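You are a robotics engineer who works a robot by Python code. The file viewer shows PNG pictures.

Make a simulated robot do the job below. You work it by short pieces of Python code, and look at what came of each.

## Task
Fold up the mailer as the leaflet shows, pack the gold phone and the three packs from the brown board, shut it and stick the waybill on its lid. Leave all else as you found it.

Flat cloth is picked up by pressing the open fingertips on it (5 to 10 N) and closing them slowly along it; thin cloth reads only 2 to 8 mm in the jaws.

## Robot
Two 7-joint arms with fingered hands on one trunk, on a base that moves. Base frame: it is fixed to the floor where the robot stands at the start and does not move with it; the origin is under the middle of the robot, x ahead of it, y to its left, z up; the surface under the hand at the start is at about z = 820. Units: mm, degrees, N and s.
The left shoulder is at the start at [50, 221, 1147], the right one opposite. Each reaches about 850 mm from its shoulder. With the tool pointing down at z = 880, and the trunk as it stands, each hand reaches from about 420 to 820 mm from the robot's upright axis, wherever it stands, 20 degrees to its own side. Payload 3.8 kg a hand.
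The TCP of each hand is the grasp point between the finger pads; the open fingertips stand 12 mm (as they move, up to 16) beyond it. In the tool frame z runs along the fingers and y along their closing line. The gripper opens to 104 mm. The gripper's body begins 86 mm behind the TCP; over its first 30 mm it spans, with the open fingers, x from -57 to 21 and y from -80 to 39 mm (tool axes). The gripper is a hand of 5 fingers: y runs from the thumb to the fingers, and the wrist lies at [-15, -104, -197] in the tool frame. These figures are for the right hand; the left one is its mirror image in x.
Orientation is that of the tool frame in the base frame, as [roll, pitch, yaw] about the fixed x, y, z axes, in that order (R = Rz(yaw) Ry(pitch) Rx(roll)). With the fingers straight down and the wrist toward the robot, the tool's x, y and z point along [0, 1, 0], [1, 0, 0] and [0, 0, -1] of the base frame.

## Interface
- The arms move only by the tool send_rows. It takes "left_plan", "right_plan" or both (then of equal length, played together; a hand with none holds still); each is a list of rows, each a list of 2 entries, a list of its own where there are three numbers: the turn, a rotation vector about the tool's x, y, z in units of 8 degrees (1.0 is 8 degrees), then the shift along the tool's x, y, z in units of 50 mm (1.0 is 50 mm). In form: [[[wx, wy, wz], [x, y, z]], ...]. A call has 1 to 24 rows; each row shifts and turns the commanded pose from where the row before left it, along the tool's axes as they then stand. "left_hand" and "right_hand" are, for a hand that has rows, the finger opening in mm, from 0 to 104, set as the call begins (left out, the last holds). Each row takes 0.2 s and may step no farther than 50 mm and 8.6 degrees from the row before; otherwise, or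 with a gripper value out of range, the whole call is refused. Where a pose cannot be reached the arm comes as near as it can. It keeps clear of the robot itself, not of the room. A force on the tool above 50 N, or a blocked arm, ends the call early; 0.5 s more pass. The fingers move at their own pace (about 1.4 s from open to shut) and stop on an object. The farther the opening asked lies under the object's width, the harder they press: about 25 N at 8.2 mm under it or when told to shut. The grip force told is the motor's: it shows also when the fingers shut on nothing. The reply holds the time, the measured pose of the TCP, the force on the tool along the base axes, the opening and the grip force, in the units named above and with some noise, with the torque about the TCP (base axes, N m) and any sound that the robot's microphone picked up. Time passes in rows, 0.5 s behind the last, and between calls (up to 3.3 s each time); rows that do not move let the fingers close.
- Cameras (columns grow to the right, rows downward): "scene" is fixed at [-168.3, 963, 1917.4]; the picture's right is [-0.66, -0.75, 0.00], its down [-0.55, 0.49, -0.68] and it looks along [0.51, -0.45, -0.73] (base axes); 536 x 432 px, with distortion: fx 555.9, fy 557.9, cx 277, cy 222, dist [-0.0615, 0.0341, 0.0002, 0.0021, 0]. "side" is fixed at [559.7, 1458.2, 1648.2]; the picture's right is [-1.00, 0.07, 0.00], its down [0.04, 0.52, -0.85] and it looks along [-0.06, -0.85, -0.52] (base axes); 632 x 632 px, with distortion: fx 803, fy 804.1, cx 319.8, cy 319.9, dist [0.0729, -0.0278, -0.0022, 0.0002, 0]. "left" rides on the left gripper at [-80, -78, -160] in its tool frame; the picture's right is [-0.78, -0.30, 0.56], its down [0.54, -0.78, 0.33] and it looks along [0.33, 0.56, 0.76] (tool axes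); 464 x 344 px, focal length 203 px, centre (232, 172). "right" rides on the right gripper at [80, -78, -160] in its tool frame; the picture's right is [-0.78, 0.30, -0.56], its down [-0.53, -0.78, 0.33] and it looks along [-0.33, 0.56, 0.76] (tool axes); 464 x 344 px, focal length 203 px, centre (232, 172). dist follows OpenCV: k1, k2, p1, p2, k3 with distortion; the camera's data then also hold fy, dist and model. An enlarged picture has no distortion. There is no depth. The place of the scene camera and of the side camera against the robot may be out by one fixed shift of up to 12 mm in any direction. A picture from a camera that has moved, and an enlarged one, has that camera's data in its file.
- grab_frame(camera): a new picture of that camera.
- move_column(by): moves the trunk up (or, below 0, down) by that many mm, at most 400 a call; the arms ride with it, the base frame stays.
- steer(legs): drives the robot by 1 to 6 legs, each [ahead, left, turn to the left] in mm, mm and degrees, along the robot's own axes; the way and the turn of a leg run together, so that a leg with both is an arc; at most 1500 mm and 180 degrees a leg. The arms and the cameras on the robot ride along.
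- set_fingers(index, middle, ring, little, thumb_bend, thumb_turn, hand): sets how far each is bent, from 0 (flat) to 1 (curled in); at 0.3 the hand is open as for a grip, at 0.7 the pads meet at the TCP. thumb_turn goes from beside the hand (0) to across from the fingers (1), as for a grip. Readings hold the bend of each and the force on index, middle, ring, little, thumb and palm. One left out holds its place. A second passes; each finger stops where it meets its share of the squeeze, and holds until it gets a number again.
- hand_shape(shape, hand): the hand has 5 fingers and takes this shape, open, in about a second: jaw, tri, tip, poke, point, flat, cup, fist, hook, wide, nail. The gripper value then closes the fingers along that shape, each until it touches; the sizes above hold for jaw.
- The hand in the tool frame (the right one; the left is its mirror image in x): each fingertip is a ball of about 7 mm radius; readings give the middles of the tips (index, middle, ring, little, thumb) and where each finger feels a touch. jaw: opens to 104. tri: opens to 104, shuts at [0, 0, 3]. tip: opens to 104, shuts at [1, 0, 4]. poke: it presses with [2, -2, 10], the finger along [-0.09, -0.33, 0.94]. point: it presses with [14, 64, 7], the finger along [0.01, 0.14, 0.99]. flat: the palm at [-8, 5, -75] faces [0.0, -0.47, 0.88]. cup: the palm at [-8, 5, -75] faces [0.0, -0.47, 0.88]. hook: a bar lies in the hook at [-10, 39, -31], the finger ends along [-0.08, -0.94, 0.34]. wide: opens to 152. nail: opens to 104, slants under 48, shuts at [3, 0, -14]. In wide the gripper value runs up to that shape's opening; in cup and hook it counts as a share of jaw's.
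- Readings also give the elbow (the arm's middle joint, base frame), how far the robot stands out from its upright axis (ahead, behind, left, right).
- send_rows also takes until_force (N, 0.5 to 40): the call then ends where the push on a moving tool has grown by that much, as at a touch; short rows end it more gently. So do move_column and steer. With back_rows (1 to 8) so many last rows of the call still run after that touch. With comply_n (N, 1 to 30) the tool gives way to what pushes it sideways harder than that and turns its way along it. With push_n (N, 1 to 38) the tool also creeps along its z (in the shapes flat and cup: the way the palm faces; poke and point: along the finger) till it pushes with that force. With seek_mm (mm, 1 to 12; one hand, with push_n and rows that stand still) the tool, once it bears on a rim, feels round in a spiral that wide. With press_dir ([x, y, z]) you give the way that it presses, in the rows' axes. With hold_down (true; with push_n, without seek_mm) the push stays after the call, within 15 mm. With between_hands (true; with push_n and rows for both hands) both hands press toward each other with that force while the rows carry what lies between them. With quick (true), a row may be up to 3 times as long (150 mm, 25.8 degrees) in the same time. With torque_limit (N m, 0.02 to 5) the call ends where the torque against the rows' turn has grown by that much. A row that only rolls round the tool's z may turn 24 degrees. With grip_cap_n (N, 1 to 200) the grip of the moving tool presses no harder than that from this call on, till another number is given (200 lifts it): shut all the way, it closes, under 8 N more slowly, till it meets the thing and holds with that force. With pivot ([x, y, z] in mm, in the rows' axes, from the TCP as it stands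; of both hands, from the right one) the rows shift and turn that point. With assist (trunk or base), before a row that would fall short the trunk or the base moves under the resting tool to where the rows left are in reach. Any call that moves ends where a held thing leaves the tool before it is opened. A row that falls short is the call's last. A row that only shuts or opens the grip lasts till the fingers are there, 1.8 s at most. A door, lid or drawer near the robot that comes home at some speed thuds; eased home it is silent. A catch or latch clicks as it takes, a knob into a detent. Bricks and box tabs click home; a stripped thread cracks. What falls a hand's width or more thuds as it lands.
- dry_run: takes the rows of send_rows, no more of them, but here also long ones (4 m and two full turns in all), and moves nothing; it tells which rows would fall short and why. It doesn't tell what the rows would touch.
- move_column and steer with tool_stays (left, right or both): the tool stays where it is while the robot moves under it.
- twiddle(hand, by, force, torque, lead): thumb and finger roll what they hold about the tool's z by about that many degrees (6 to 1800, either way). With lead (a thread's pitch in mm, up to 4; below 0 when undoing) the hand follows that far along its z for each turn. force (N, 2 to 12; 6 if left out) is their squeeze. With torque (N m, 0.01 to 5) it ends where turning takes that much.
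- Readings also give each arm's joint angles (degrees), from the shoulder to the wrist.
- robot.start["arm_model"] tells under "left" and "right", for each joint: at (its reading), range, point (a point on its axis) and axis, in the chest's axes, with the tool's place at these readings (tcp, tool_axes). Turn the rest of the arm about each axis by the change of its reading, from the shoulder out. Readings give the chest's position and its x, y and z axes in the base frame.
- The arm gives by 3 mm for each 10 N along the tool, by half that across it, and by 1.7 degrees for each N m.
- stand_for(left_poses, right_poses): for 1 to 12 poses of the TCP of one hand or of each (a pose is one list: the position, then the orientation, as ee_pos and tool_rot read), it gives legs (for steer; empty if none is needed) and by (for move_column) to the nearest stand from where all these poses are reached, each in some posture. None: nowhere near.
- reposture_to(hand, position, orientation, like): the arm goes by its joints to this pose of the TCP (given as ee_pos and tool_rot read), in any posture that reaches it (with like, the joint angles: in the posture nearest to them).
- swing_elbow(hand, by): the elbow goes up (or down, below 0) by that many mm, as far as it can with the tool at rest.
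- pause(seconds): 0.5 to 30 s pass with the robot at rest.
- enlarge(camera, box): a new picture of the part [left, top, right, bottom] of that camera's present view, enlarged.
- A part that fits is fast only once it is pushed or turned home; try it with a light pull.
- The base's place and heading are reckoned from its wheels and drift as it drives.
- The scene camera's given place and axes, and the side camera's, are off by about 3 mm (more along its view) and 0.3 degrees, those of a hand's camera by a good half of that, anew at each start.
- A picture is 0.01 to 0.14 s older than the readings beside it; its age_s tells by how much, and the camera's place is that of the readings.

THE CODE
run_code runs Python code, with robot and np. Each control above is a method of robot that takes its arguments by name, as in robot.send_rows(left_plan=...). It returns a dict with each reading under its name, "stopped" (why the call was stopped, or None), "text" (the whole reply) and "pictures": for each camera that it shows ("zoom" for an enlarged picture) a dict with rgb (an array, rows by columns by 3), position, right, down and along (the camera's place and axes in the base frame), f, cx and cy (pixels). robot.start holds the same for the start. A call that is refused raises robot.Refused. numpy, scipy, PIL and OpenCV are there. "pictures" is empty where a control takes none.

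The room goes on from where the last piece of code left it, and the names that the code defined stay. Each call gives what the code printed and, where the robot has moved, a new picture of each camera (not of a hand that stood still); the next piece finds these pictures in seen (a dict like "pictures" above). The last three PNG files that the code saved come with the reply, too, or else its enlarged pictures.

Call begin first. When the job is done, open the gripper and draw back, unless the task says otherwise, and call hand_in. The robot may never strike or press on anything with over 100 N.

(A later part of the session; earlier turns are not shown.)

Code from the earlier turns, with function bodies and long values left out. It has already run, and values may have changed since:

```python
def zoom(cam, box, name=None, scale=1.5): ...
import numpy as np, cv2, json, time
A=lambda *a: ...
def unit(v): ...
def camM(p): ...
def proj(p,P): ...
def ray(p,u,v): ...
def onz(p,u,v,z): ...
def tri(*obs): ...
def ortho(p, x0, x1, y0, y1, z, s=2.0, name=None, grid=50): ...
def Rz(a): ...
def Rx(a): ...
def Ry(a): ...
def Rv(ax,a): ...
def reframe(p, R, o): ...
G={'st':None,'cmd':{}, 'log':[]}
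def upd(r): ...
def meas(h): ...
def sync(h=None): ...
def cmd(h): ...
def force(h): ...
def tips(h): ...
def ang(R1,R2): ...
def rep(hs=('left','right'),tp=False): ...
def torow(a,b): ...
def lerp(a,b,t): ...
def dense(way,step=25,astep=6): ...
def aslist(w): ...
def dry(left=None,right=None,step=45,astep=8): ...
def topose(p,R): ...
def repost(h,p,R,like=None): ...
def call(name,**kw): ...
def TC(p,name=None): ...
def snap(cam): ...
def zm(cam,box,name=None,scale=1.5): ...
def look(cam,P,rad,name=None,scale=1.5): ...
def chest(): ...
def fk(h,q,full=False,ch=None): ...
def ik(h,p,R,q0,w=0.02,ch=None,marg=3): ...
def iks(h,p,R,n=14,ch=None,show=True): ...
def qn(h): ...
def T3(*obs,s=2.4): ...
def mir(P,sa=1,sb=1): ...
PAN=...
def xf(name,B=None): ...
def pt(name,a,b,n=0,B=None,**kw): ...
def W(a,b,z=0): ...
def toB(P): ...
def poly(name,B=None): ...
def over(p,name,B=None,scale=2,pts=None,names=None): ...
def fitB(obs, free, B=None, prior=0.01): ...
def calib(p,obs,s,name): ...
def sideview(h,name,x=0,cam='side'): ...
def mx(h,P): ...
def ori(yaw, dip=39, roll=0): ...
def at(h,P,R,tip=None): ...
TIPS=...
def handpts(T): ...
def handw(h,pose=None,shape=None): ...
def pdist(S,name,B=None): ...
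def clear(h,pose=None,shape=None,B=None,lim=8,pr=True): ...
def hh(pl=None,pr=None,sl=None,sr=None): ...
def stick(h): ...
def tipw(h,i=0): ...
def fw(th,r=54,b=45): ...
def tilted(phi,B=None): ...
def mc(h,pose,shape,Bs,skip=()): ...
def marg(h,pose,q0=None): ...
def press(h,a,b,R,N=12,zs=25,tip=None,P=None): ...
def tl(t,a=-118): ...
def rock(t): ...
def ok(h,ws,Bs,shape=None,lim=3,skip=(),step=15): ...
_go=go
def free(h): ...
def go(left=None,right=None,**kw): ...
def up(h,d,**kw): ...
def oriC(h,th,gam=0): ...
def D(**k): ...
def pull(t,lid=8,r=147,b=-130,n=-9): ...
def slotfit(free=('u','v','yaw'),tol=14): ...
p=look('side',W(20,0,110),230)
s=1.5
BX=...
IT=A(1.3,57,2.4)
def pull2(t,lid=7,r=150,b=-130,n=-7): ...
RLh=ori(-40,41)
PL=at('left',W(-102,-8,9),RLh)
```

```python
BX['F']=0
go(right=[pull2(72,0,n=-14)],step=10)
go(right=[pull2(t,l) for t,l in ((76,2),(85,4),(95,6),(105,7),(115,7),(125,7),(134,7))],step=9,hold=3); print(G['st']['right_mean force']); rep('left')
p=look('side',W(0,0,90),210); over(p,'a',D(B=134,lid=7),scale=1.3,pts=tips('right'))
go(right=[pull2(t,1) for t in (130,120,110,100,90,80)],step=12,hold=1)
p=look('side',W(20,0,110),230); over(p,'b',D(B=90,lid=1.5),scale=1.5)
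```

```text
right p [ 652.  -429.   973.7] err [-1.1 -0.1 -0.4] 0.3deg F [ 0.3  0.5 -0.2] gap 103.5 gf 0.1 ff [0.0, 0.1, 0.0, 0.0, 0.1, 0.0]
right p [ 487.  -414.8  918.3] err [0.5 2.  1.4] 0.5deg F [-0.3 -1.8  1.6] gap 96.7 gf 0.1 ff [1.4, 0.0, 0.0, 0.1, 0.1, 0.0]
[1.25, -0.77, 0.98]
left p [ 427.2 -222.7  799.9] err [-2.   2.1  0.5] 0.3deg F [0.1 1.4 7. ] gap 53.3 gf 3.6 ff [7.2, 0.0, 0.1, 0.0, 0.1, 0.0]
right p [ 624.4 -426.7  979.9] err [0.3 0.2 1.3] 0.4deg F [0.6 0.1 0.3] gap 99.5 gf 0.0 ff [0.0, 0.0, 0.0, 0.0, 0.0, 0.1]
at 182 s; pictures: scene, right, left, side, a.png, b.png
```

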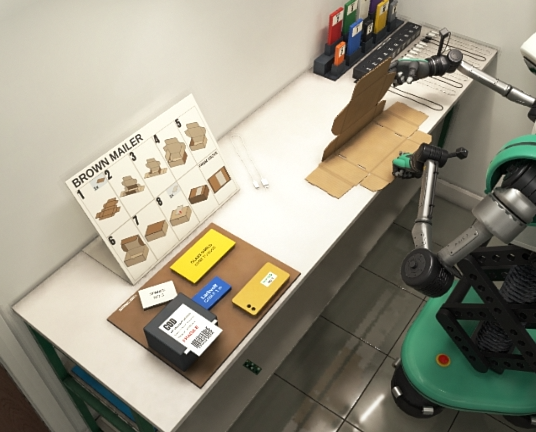

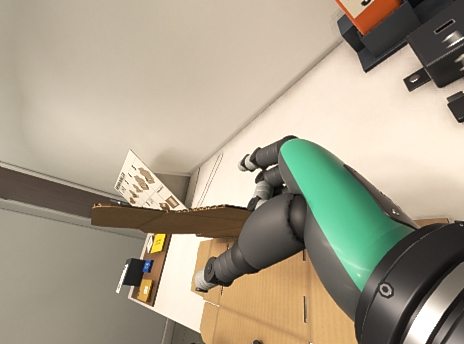

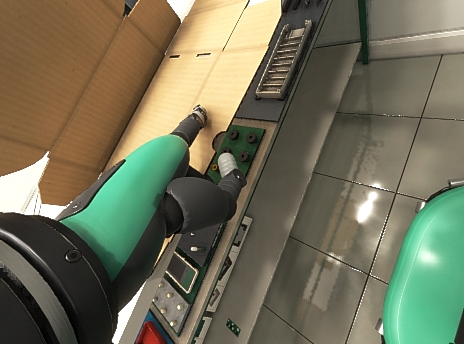

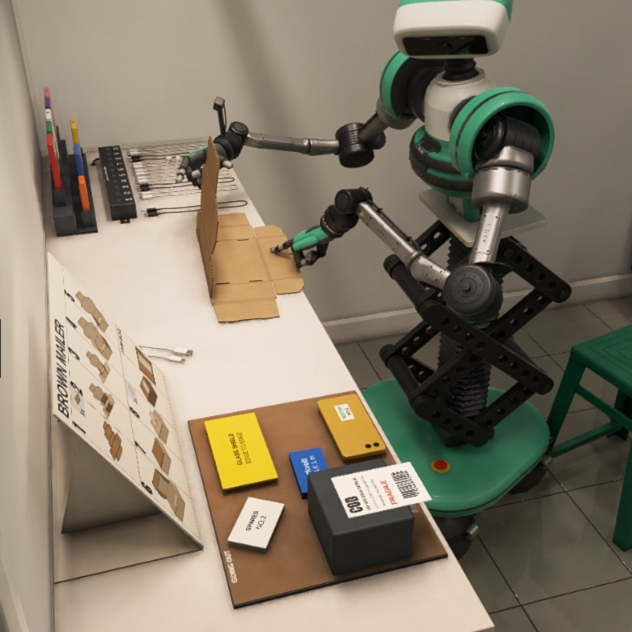

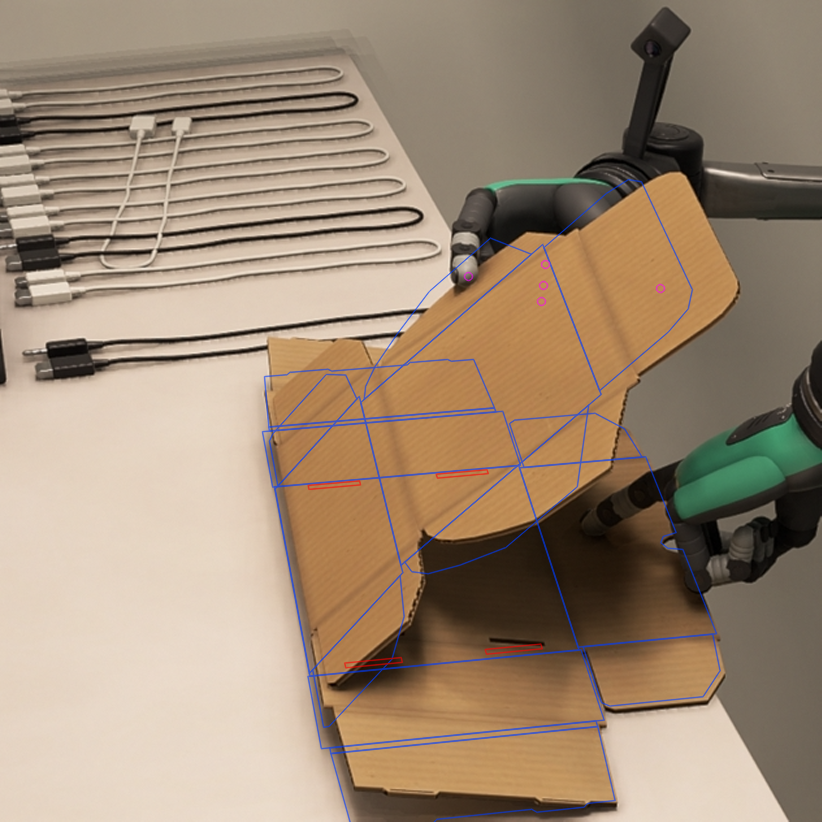

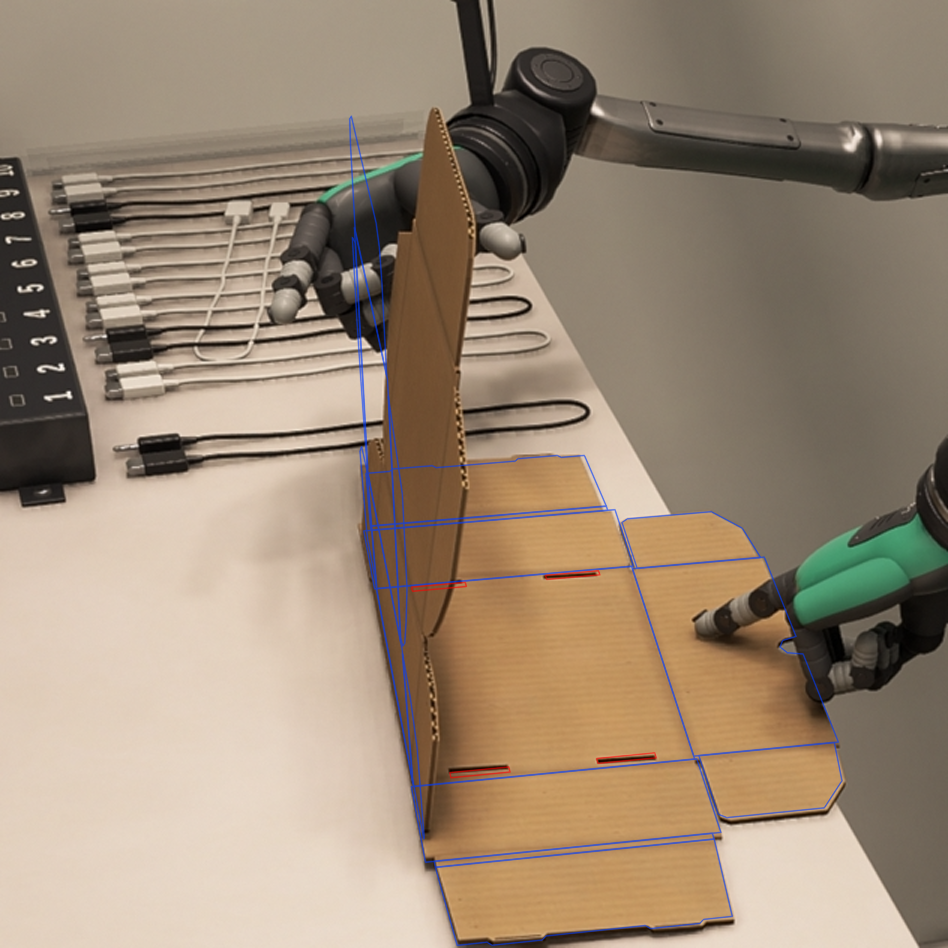

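```python
s=1.5
Bt=fitB([(p,'eBL',119,167,436,738,s),(p,'wL',240,159,466,488,s),(p,'lid',268,98,458,371,s),(p,'tuck',326,-87,435,110,s),(p,'wR',240,-159,399,233,s),(p,'lid',268,-98,414,222,s),(p,'B',137.5,105,425,640,s),(p,'base',35,102,479,769,s),(p,'base',-35,102,627,758,s),(p,'base',-35,-102,571,575,s),(p,'iL',-61,255,733,917,s),(p,'iL',61,255,458,941,s)],['u','v','yaw','pitch','dz','B','lid','wR'],D(B=95),prior=0.03)
pa=look('side',W(0,0,90),210); s=1.3
Ba=fitB([(pa,'iL',-61,255,616,802,s),(pa,'iL',61,255,354,786,s),(pa,'oL',68,180,324,705,s),(pa,'iR',61,-255,268,337,s),(pa,'wL',240,159,611,465,s),(pa,'wL',195,159,537,522,s),(pa,'eBL',119,167,410,623,s),(pa,'lid',268,98,638,380,s),(pa,'lid',268,-98,580,229,s)],['u','v','yaw','pitch','dz','B','lid'],D(B=130),prior=0.03)
go(right=pull2(84,1,b=-200),step=12)
up('left',50,step=10)
slotfit()
p=look('side',W(20,0,110),230); over(p,'b',D(B=Bt['B'],lid=Bt['lid']),scale=1.5)
```

```text
{'u': 592.4, 'v': -285.6, 'yaw': -3.9, 'pitch': -1.8, 'dz': 3.2, 'B': 97.0, 'lid': 1.9, 'wR': 0.3} res [1.2 1.  0.7 1.6 1.1 1.6 1.  0.2 0.4 0.3 0.5 0.9]
{'u': 589.9, 'v': -280.3, 'yaw': -4.4, 'pitch': -11.1, 'dz': 15.7, 'B': 132.5, 'lid': 2.4} res [0.6 0.6 0.8 0.5 1.3 1.  0.9 0.8 1.1]
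right p [ 608.8 -496.   977.7] err [ 0.6 -0.  -0. ] 0.6deg F [0.1 0.7 0.4] gap 99.4 gf 0.0 ff [0.0, 0.1, 0.1, 0.1, 0.1, 0.0]
left p [ 429.5 -222.5  840.4] err [ 0.3  2.3 -9. ] 1.6deg F [-0.1 -0.1  0.5] gap 49.9 gf 0.1 ff [0.0, 0.1, 0.0, 0.0, 0.0, 0.1]
{'u': 583.1, 'v': -280.4, 'yaw': -6.1} res [0.6 0.5 0.4 0.6]
at 185 s; pictures: scene, right, left, side, b.png
```

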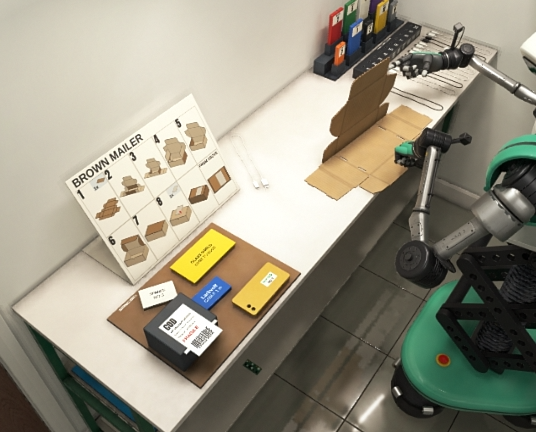

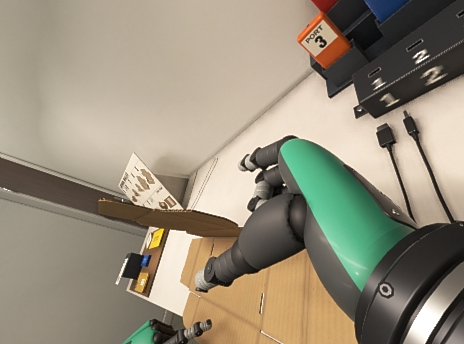

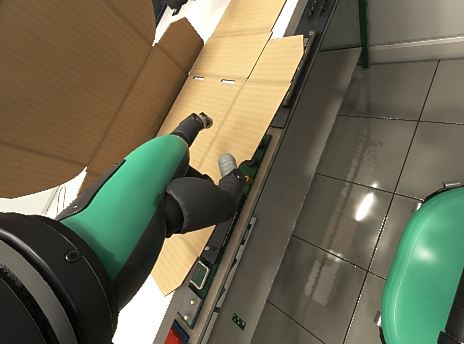

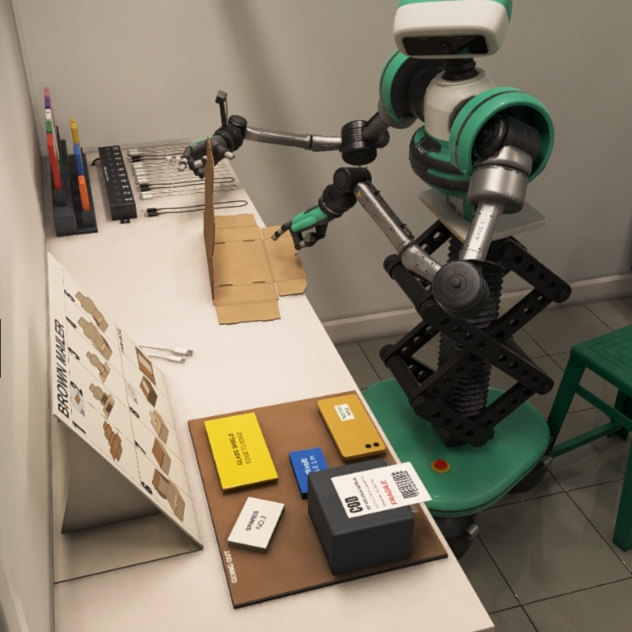

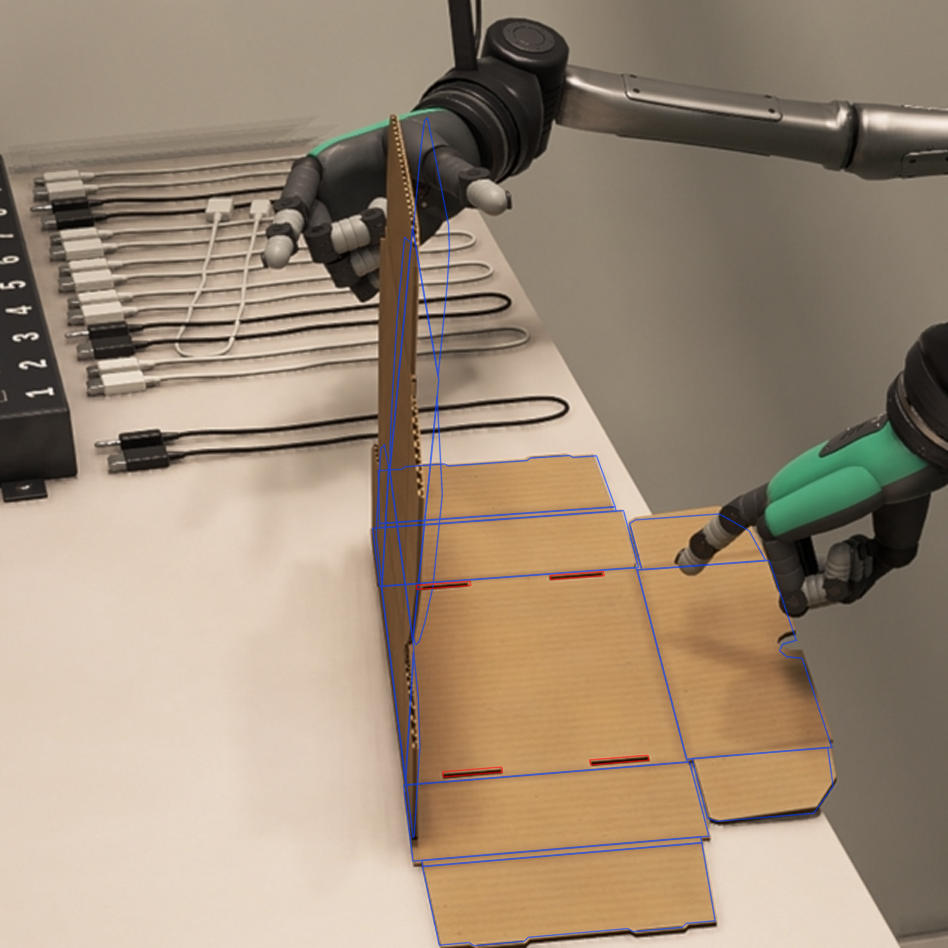

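```python
BX.update(B=93,lid=2,F=4,wR=1)
P=cmd('right'); go(right=(P[0]+A(-60,-30,60),P[1]),quiet=True); stick('right')
Bs=[D(F=f) for f in (60,90,112,132)]
res=[]
for a in (0,10,20):
 for yaw in (30,50,70,85):
  for dip in (65,78):
    for roll in (-40,0,40):
        P=at('right',W(a,10,10),ori(yaw,dip,roll)); m=mc('right',P,'stick',Bs,('base',))
        if m[0]>4: res.append((m,a,yaw,dip,roll,marg('right',P)[:2]))
for x in sorted(res,key=lambda x:-x[0][0])[:14]: print(x)
```

```text
at 189 s; pictures: scene, right, side
```

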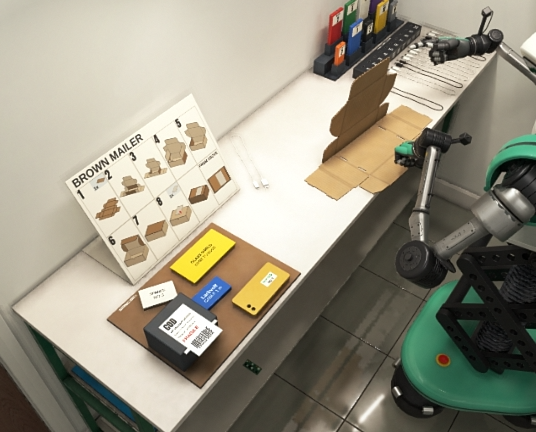

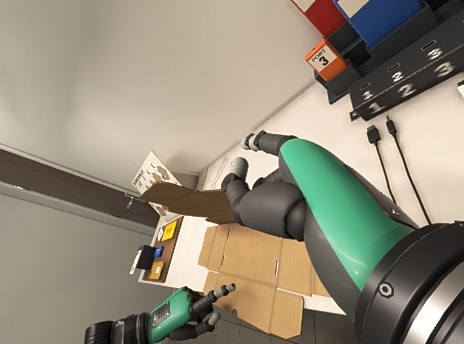

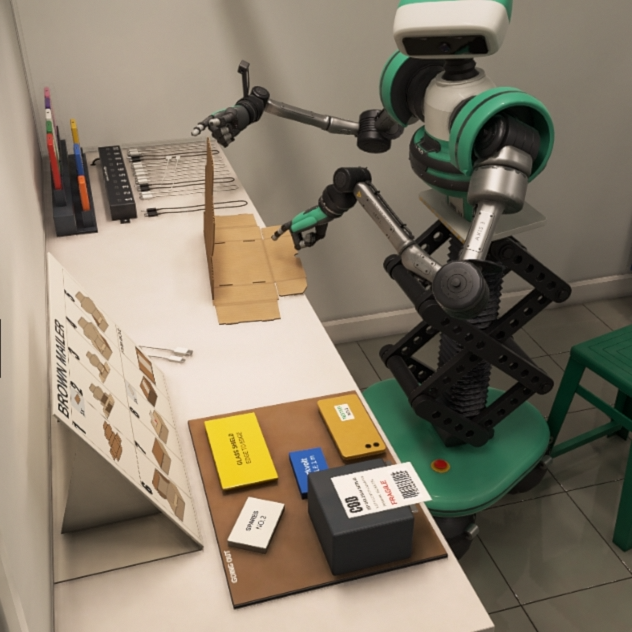

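```python
MT=A(-10.8,106,-19.6)
RL=ori(-38,36)
def fw(th,r=55,b=28,n=-8.5): return at('left',pt('F',-67-r,b,n,D(F=th)),RL)
res=[]
for a in (5,15,25):
 for yaw in (-5,15,30):
  for dip in (68,74,80):
        P=at('right',W(a,10,10),ori(yaw,dip,0),MT); m=mc('right',P,'flat',Bs,())if 0 else None
        S=handw('right',P,'flat'); m=min((round(float(pdist(S,k,B).min()),1),k) for B in Bs for k in PAN if k!='base')
        d=min(hh(fw(t),P,'stick','flat') for t in (60,100,132))
        if m[0]>2: res.append((m,d,a,yaw,dip,marg('right',P)[:2]))
for x in sorted(res,key=lambda x:-x[0][0])[:14]: print(x)
```

```text
((17.8, 'F'), (36.2, 'idx', 'thumb'), 25, -5, 80, (np.float64(0.0), 3))
((11.8, 'F'), (28.1, 'idx', 'thumb'), 25, -5, 74, (np.float64(0.0), 6))
((8.9, 'F'), (28.1, 'idx', 'thumb'), 15, -5, 80, (np.float64(0.1), 3))
((5.5, 'F'), (18.9, 'idx', 'thumb'), 25, -5, 68, (np.float64(0.0), 4))
((4.3, 'F'), (21.0, 'idx', 'thumb'), 25, 15, 80, (np.float64(0.0), 3))
((3.2, 'F'), (20.2, 'idx', 'thumb'), 15, -5, 74, (np.float64(0.0), 4))
((2.3, 'F'), (18.9, 'idx', 'idx'), 5, -5, 80, (np.float64(0.0), 3))
at 189 s; pictures: none, as the robot has not moved
```

```python
call('hand_shape',hand='right',shape='flat')
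go(left=at('left',W(-190,70,90),RL))
call('move_column',by=100); sync(); print(chest()[0])
RH=ori(-8,80); PH=at('right',W(19,14,10),RH,MT); print(marg('right',PH)); iks('right',*PH,n=8)
wr=[at('right',W(-40,-120,190),RH,MT),at('right',W(15,14,120),RH,MT),at('right',W(19,14,30),RH,MT)]
print(dry(right=wr)); ok('right',wr,BX,'flat')
wl=[at('left',W(-175,50,30),RL),at('left',W(-175,50,-25),RL),at('left',W(-124,28,-28),RL),at('left',W(-124,28,5),RL)]+[fw(t) for t in (30,60,90,120,132)]
print(dry(left=wl)); print(W(-124,28,-28)); print([hh(x,PH,'stick','flat') for x in wl])
```

```text
>> left hand out of reach, approached as far as the arm can: row 3 (row 3: joint 4 at its end (1 is at the shoulder); short by 18.0 mm and 1.0 degrees)
left p [ 394.1 -185.3  858. ] err [ 59.  -60.8 -25.7] 3.4deg F [0.6 0.4 0.5] gap 50.3 gf 0.0 ff [0.1, 0.0, 0.0, 0.1, 0.0, 0.1]
[  33.3 -239.2 1239.4]
(np.float64(0.0), 11, array([  53.,    8.,  -50.,   70.,   44., -103.,   52.]))
  marg 36 [  91.   14. -111.   70.  -81.   71. -118.] elbow [ 363. -504. 1216.]
  marg 35 [ 81.  16. -95.  70.  86. -80.  63.] elbow [ 356. -514. 1175.]
  marg 27 [  72.   16.  -81.   70. -106.   88. -119.] elbow [ 345. -513. 1138.]
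  marg 7 [  47.    1.  -38.   70.   30. -108.   45.] elbow [ 293. -448. 1042.]
  marg 3 [  38.  -20.   -8.   70.  -10. -112.   24.] elbow [ 252. -356. 1029.]
every row is in reach
right fingertips at the last pose, as now bent (base frame): [[637.0, -113.0, 862.0], [639.0, -135.0, 850.0], [646.0, -156.0, 861.0], [638.0, -179.0, 885.0], [623.0, -84.0, 905.0]]
clear right (21.0, 'base', 'mid', 31, 32)
every row is in reach
left fingertips at the last pose, as now bent (base frame): [[591.0, -126.0, 873.0], [505.0, -63.0, 900.0], [509.0, -47.0, 904.0], [513.0, -36.0, 908.0], [529.0, -105.0, 873.0]]
[ 462.8 -239.4  792.5]
[(160.8, 'idx', 'thumb'), (179.3, 'idx', 'idx'), (130.8, 'idx', 'idx'), (123.6, 'idx', 'idx'), (116.6, 'idx', 'thumb'), (91.7, 'idx', 'thumb'), (64.0, 'idx', 'thumb'), (41.0, 'idx', 'thumb'), (34.2, 'idx', 'idx')]
at 193 s; pictures: scene, right, left, side
```

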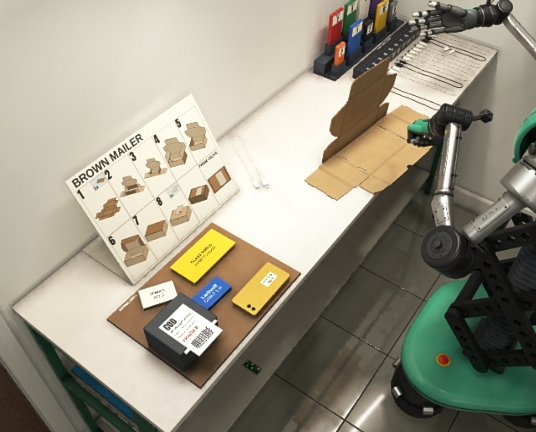

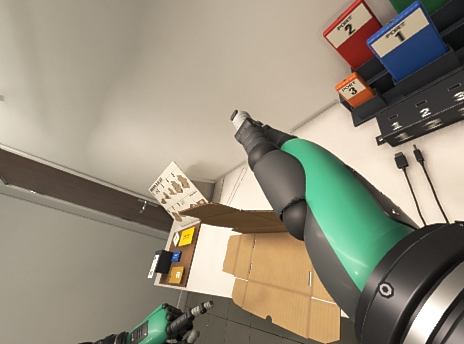

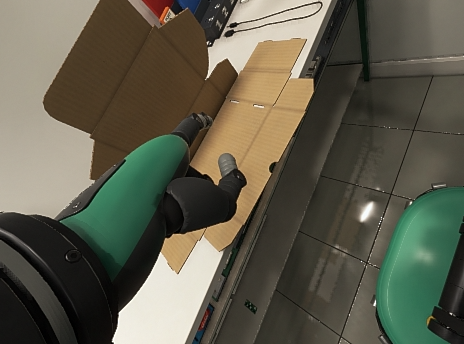

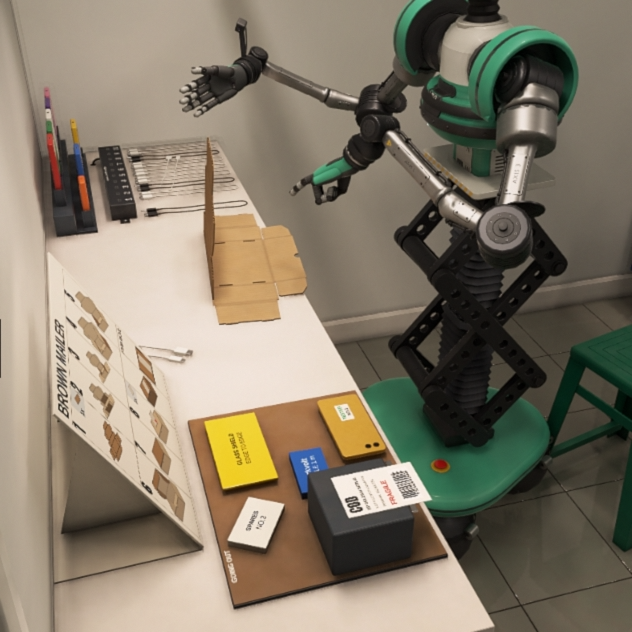

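```python
src=open('lib3.py').read().replace("if r['stopped']:\n            print('STOPPED',r['stopped'])\n            for h in hs","if r['stopped'] or 'out of reach' in r['text']:\n            G['fail']=True\n            for h in hs")
i=src.index('def go('); j=src.index('def dry('); exec(src[i:j].replace('def go(','def _go('))
def go(left=None,right=None,must=True,**kw):
    for h,w in (('left',left),('right',right)):
        if w is not None and free(h): sync(h)
    G['fail']=False; r=_go(left=left,right=right,**kw)
    if G['fail'] and must and not kw.get('until_force'): raise RuntimeError('move ended early')
    return r
go(left=wl[:2],step=20)
go(right=wr[:2],step=30)
press('right',19,14,RH,18,zs=25,tip=MT); rep('right',True); slotfit()
p=look('side',W(-20,0,60),180); over(p,'a',scale=1.4)
```

```text
left p [ 347.1 -144.1  769.1] err [-0.8  1.9  0.4] 0.3deg F [ 0.2 -0.   0.2] gap 50.3 gf 0.1 ff [0.0, 0.0, 0.0, 0.0, 0.1, 0.0]
right p [ 508.8 -243.2  995.2] err [-0.3  1.3 -0. ] 0.2deg F [-0.2 -0.4 -0.6] gap 0.0 gf 0.0 ff [0.0, 0.1, 0.1, 0.0, 0.0, 0.0]
  >> stopped in row 7 (right hand): the force on the tool changed by as much as was asked; the commanded pose now lies on the row's line, as far along as the tool got
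right p [ 512.8 -245.7  876.2] err [0. 0. 0.] 0.0deg F [-3.1  0.3 11.6] gap 0.0 gf 0.0 ff [0.1, 11.3, 0.1, 0.1, 0.0, 0.0]
tip in box [12.1 35.5 12.9]
right p [ 512.8 -245.7  876.2] err [0. 0. 0.] 0.0deg F [-3.1  0.3 11.6] gap 0.0 gf 0.0 ff [0.1, 11.3, 0.1, 0.1, 0.0, 0.0]
   tips [[598.9, -246.4, 833.4], [617.6, -270.8, 828.9], [598.7, -291.2, 833.0], [585.1, -310.8, 856.7], [591.4, -214.8, 877.0]]
   q [70.8, 16.5, -80.9, 71.4, 70.7, -86.6, 62.1] elbow [ 342.3 -514.8 1131.2]
{'u': 589.5, 'v': -280.0, 'yaw': -5.7} res [0.5 0.5]
at 207 s; pictures: scene, right, left, side, a.png
```

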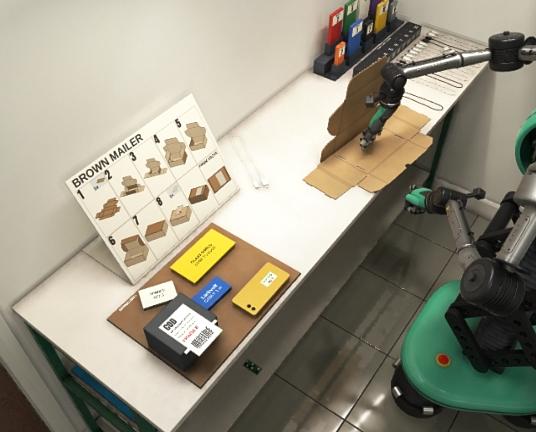

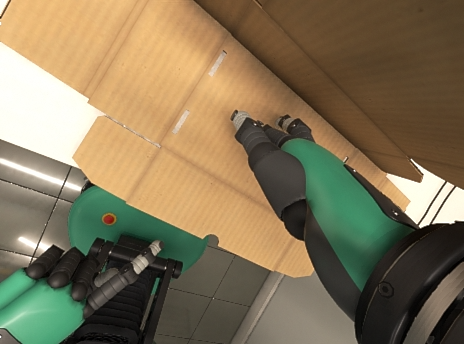

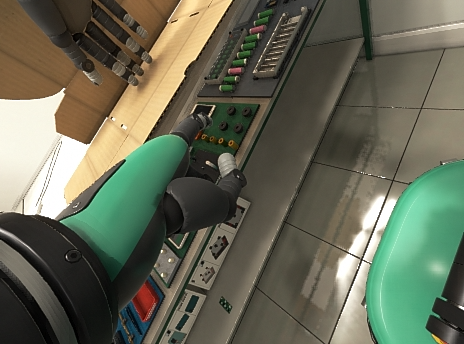

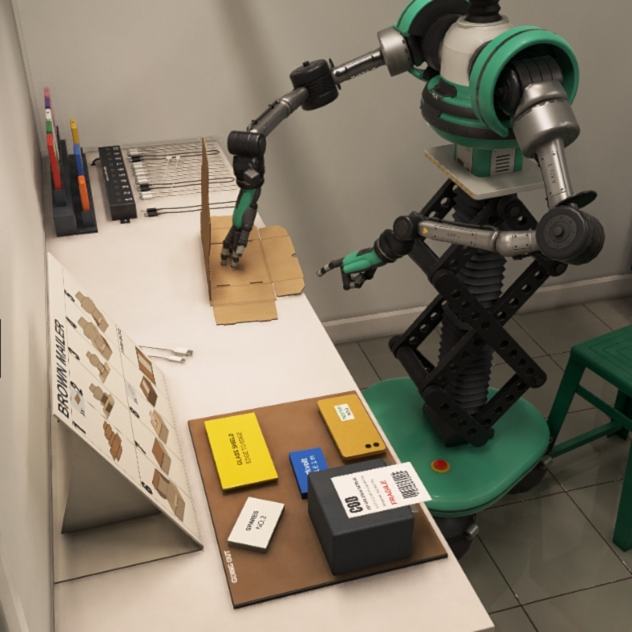

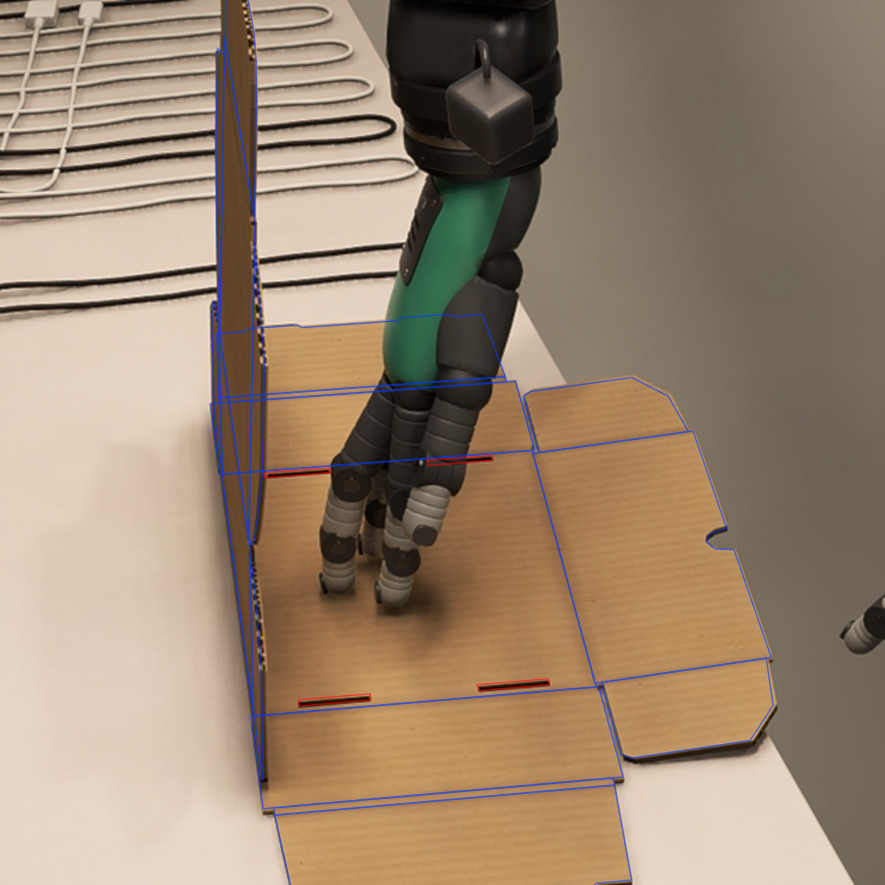

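```python
call('pause',seconds=1.5); rep('right'); print(toB(tips('right'))); slotfit()
print(W(-124,28,-28))
go(left=[at('left',W(-126,28,-28),RL),at('left',W(-126,28,8),RL)]+[fw(t) for t in (25,40,55,70)],step=6,hold=2); rep('right')
p=look('side',W(-20,0,60),160); over(p,'a',D(F=70),scale=1.4,pts=[tipw('left')])
```

```text
right p [ 515.9 -244.3  875.3] err [ 3.1  1.4 -0.9] 1.7deg F [ 0.4 -0.4 16.7] gap 0.0 gf 0.1 ff [0.0, 16.8, 0.0, 0.1, 0.0, 0.1]
[[ 11.2  35.4  14.4]
 [ 25.2  12.7   6.6]
 [ 14.3  -9.   14.3]
 [  1.8 -29.8  37.6]
 [ -1.6  66.4  57.8]]
{'u': 589.7, 'v': -279.9, 'yaw': -5.6} res [0.5 0.5]
[ 469.  -239.9  792.5]
left p [ 432.3 -176.6  843.5] err [-0.2  0.2  0.2] 0.3deg F [-3.4  1.5 -1.2] gap 46.0 gf 1.8 ff [3.2, 0.1, 0.0, 0.0, 0.0, 0.0]
right p [ 519.3 -242.9  876.3] err [6.4 2.8 0.1] 2.3deg F [ 5.3 -0.4 18.9] gap 0.0 gf 0.0 ff [0.0, 18.1, 0.1, 0.1, 0.0, 0.0]
at 215 s; pictures: scene, right, left, side, a.png
```

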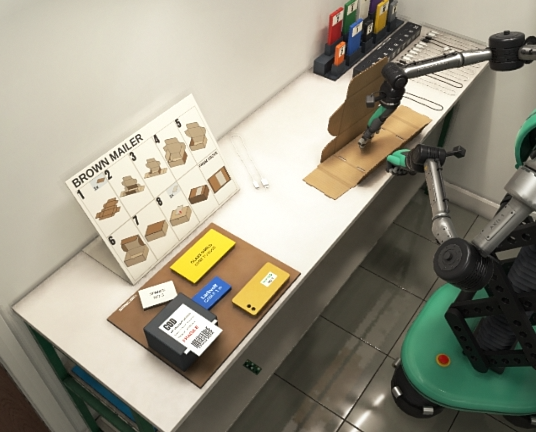

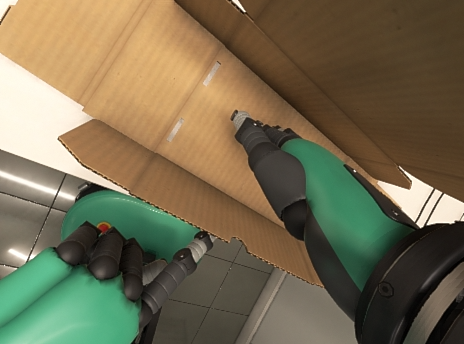

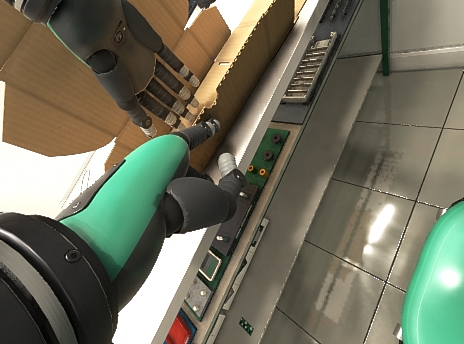

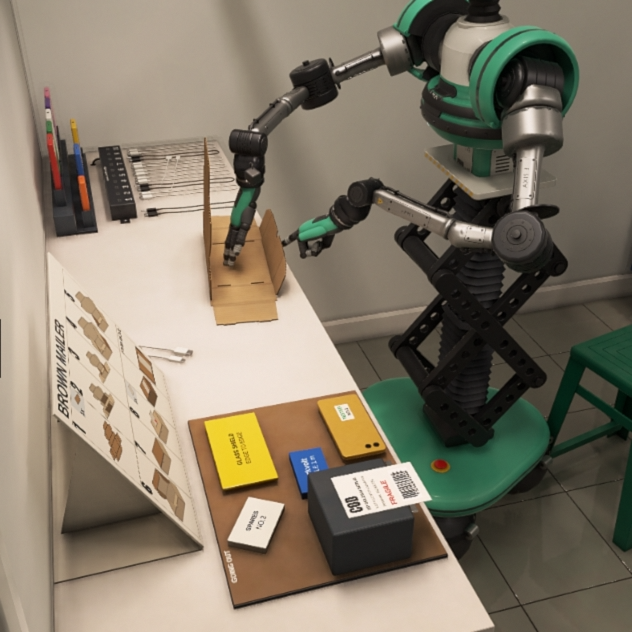

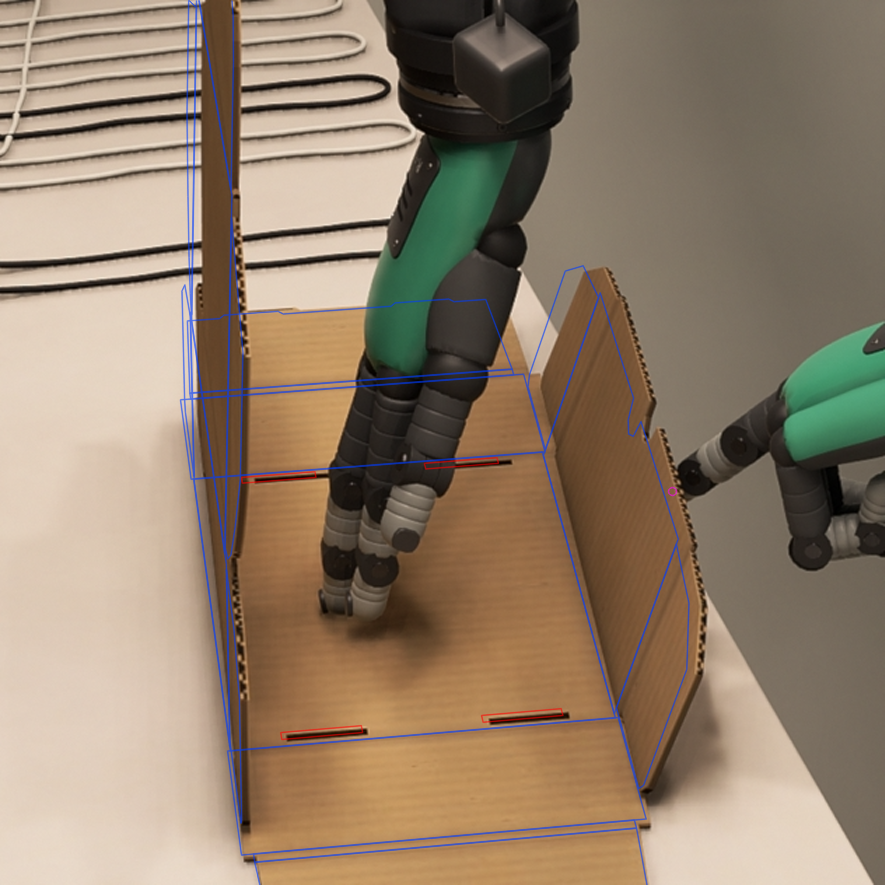

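```python
slotfit(); clear('right',None,None,D(F=130),lim=15)
go(left=[fw(t) for t in (85,100,115,128)],step=6,hold=2); rep('right')
pa=look('side',W(-20,0,50),150); over(pa,'a',D(F=124),scale=1.4,pts=[tipw('left')])
go(left=[fw(t) for t in (120,105,90,75,62)],step=8,hold=1); slotfit()
p=look('side',W(-20,0,50),150); over(p,'b',D(F=88),scale=1.4)
```

```text
{'u': 586.5, 'v': -278.5, 'yaw': -6.3} res [0.5 0.5]
{'base': (-1.8, 'mid'), 'table': (0.2, 'mid')}
left p [ 483.9 -180.5  847. ] err [ 0.5 -0.3  3.9] 1.4deg F [-2.1 -1.   4. ] gap 53.2 gf 1.3 ff [3.7, 0.0, 0.0, 0.0, 0.0, 0.1]
right p [ 518.2 -243.6  877.3] err [5.4 2.1 1.1] 2.2deg F [ 3.2 -0.9 17.8] gap 0.0 gf 0.2 ff [0.0, 17.6, 0.1, 0.0, 0.0, 0.0]
left p [ 424.3 -173.   839.7] err [1.  0.6 0.6] 0.1deg F [-0.4  0.4  0.8] gap 50.2 gf 0.0 ff [0.0, 0.1, 0.0, 0.0, 0.1, 0.0]
{'u': 586.5, 'v': -278.7, 'yaw': -6.3} res [0.6 0.2 0.6]
at 221 s; pictures: scene, left, side, a.png, b.png
```

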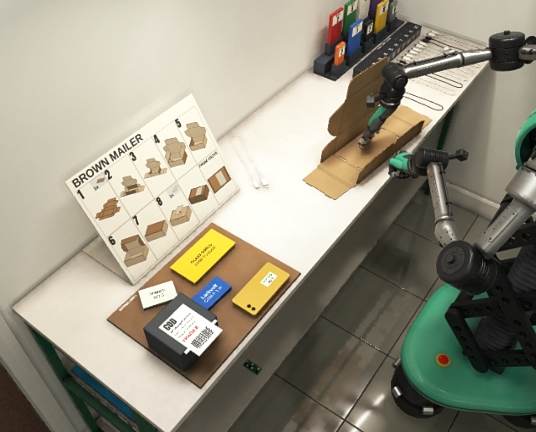

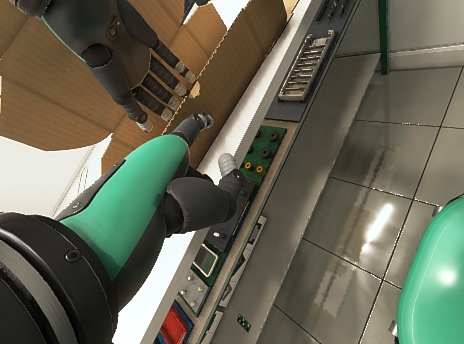

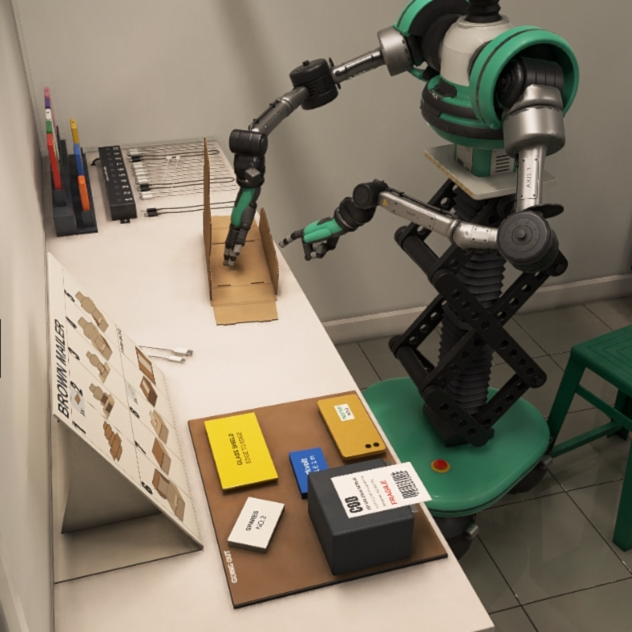

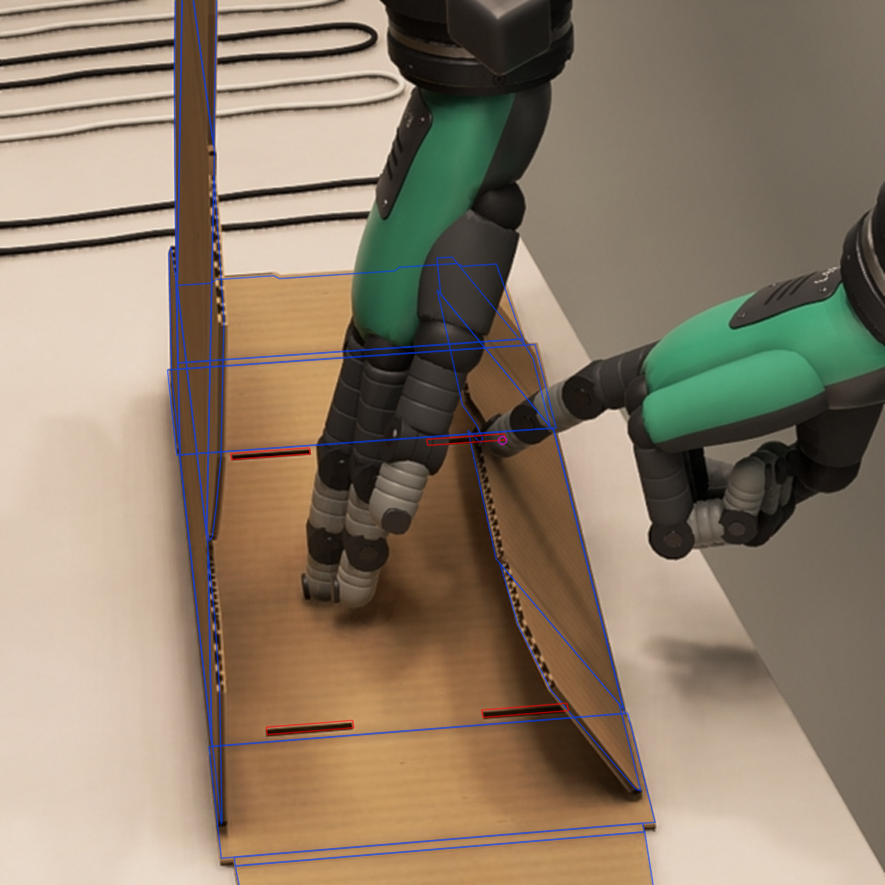

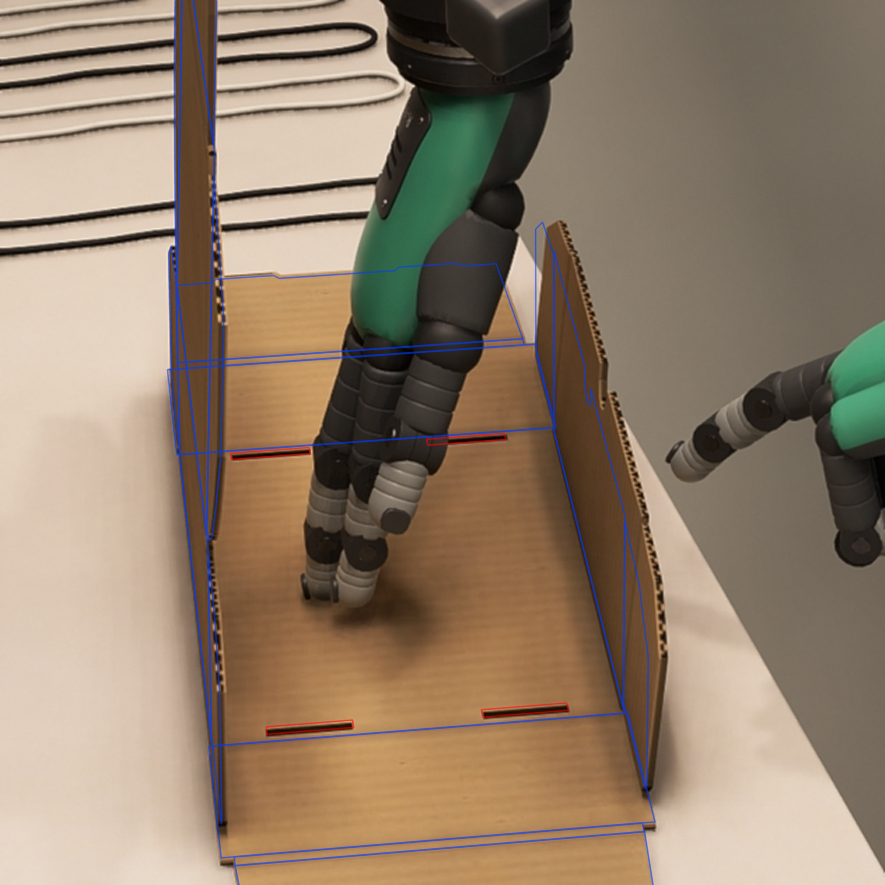

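```python
clear('right',None,None,D(F=134),lim=15)
go(left=[fw(t) for t in (80,100,115,128,137)],step=7,hold=2); rep('right')
pa=look('side',W(-20,0,50),150); over(pa,'a',D(F=132),scale=1.1,pts=[tipw('left')])
go(left=[fw(t) for t in (125,105,90,75,62)],step=8,hold=1); slotfit()
p=look('side',W(-20,0,50),150); over(p,'b',D(F=90),scale=1.4)
```

```text
{'base': (-0.8, 'mid'), 'F': (14.5, 'thumb'), 'table': (1.2, 'mid')}
left p [ 491.  -183.9  841.7] err [ 0.3 -2.7  3.5] 1.0deg F [-2.5  0.7  2.7] gap 50.8 gf 1.8 ff [3.7, 0.0, 0.0, 0.1, 0.0, 0.0]
right p [ 518.4 -243.6  877.4] err [5.6 2.1 1.2] 2.2deg F [ 3.3 -0.8 18. ] gap 0.0 gf 0.0 ff [0.0, 18.4, 0.0, 0.0, 0.0, 0.1]
left p [ 423.1 -174.5  839.7] err [-0.2 -0.8  0.6] 0.1deg F [-0.7  0.2 -0.5] gap 50.7 gf 0.1 ff [0.0, 0.0, 0.0, 0.0, 0.1, 0.0]
{'u': 586.5, 'v': -278.7, 'yaw': -6.3} res [0.6 0.2 0.6]
at 227 s; pictures: scene, side, a.png, b.png
```

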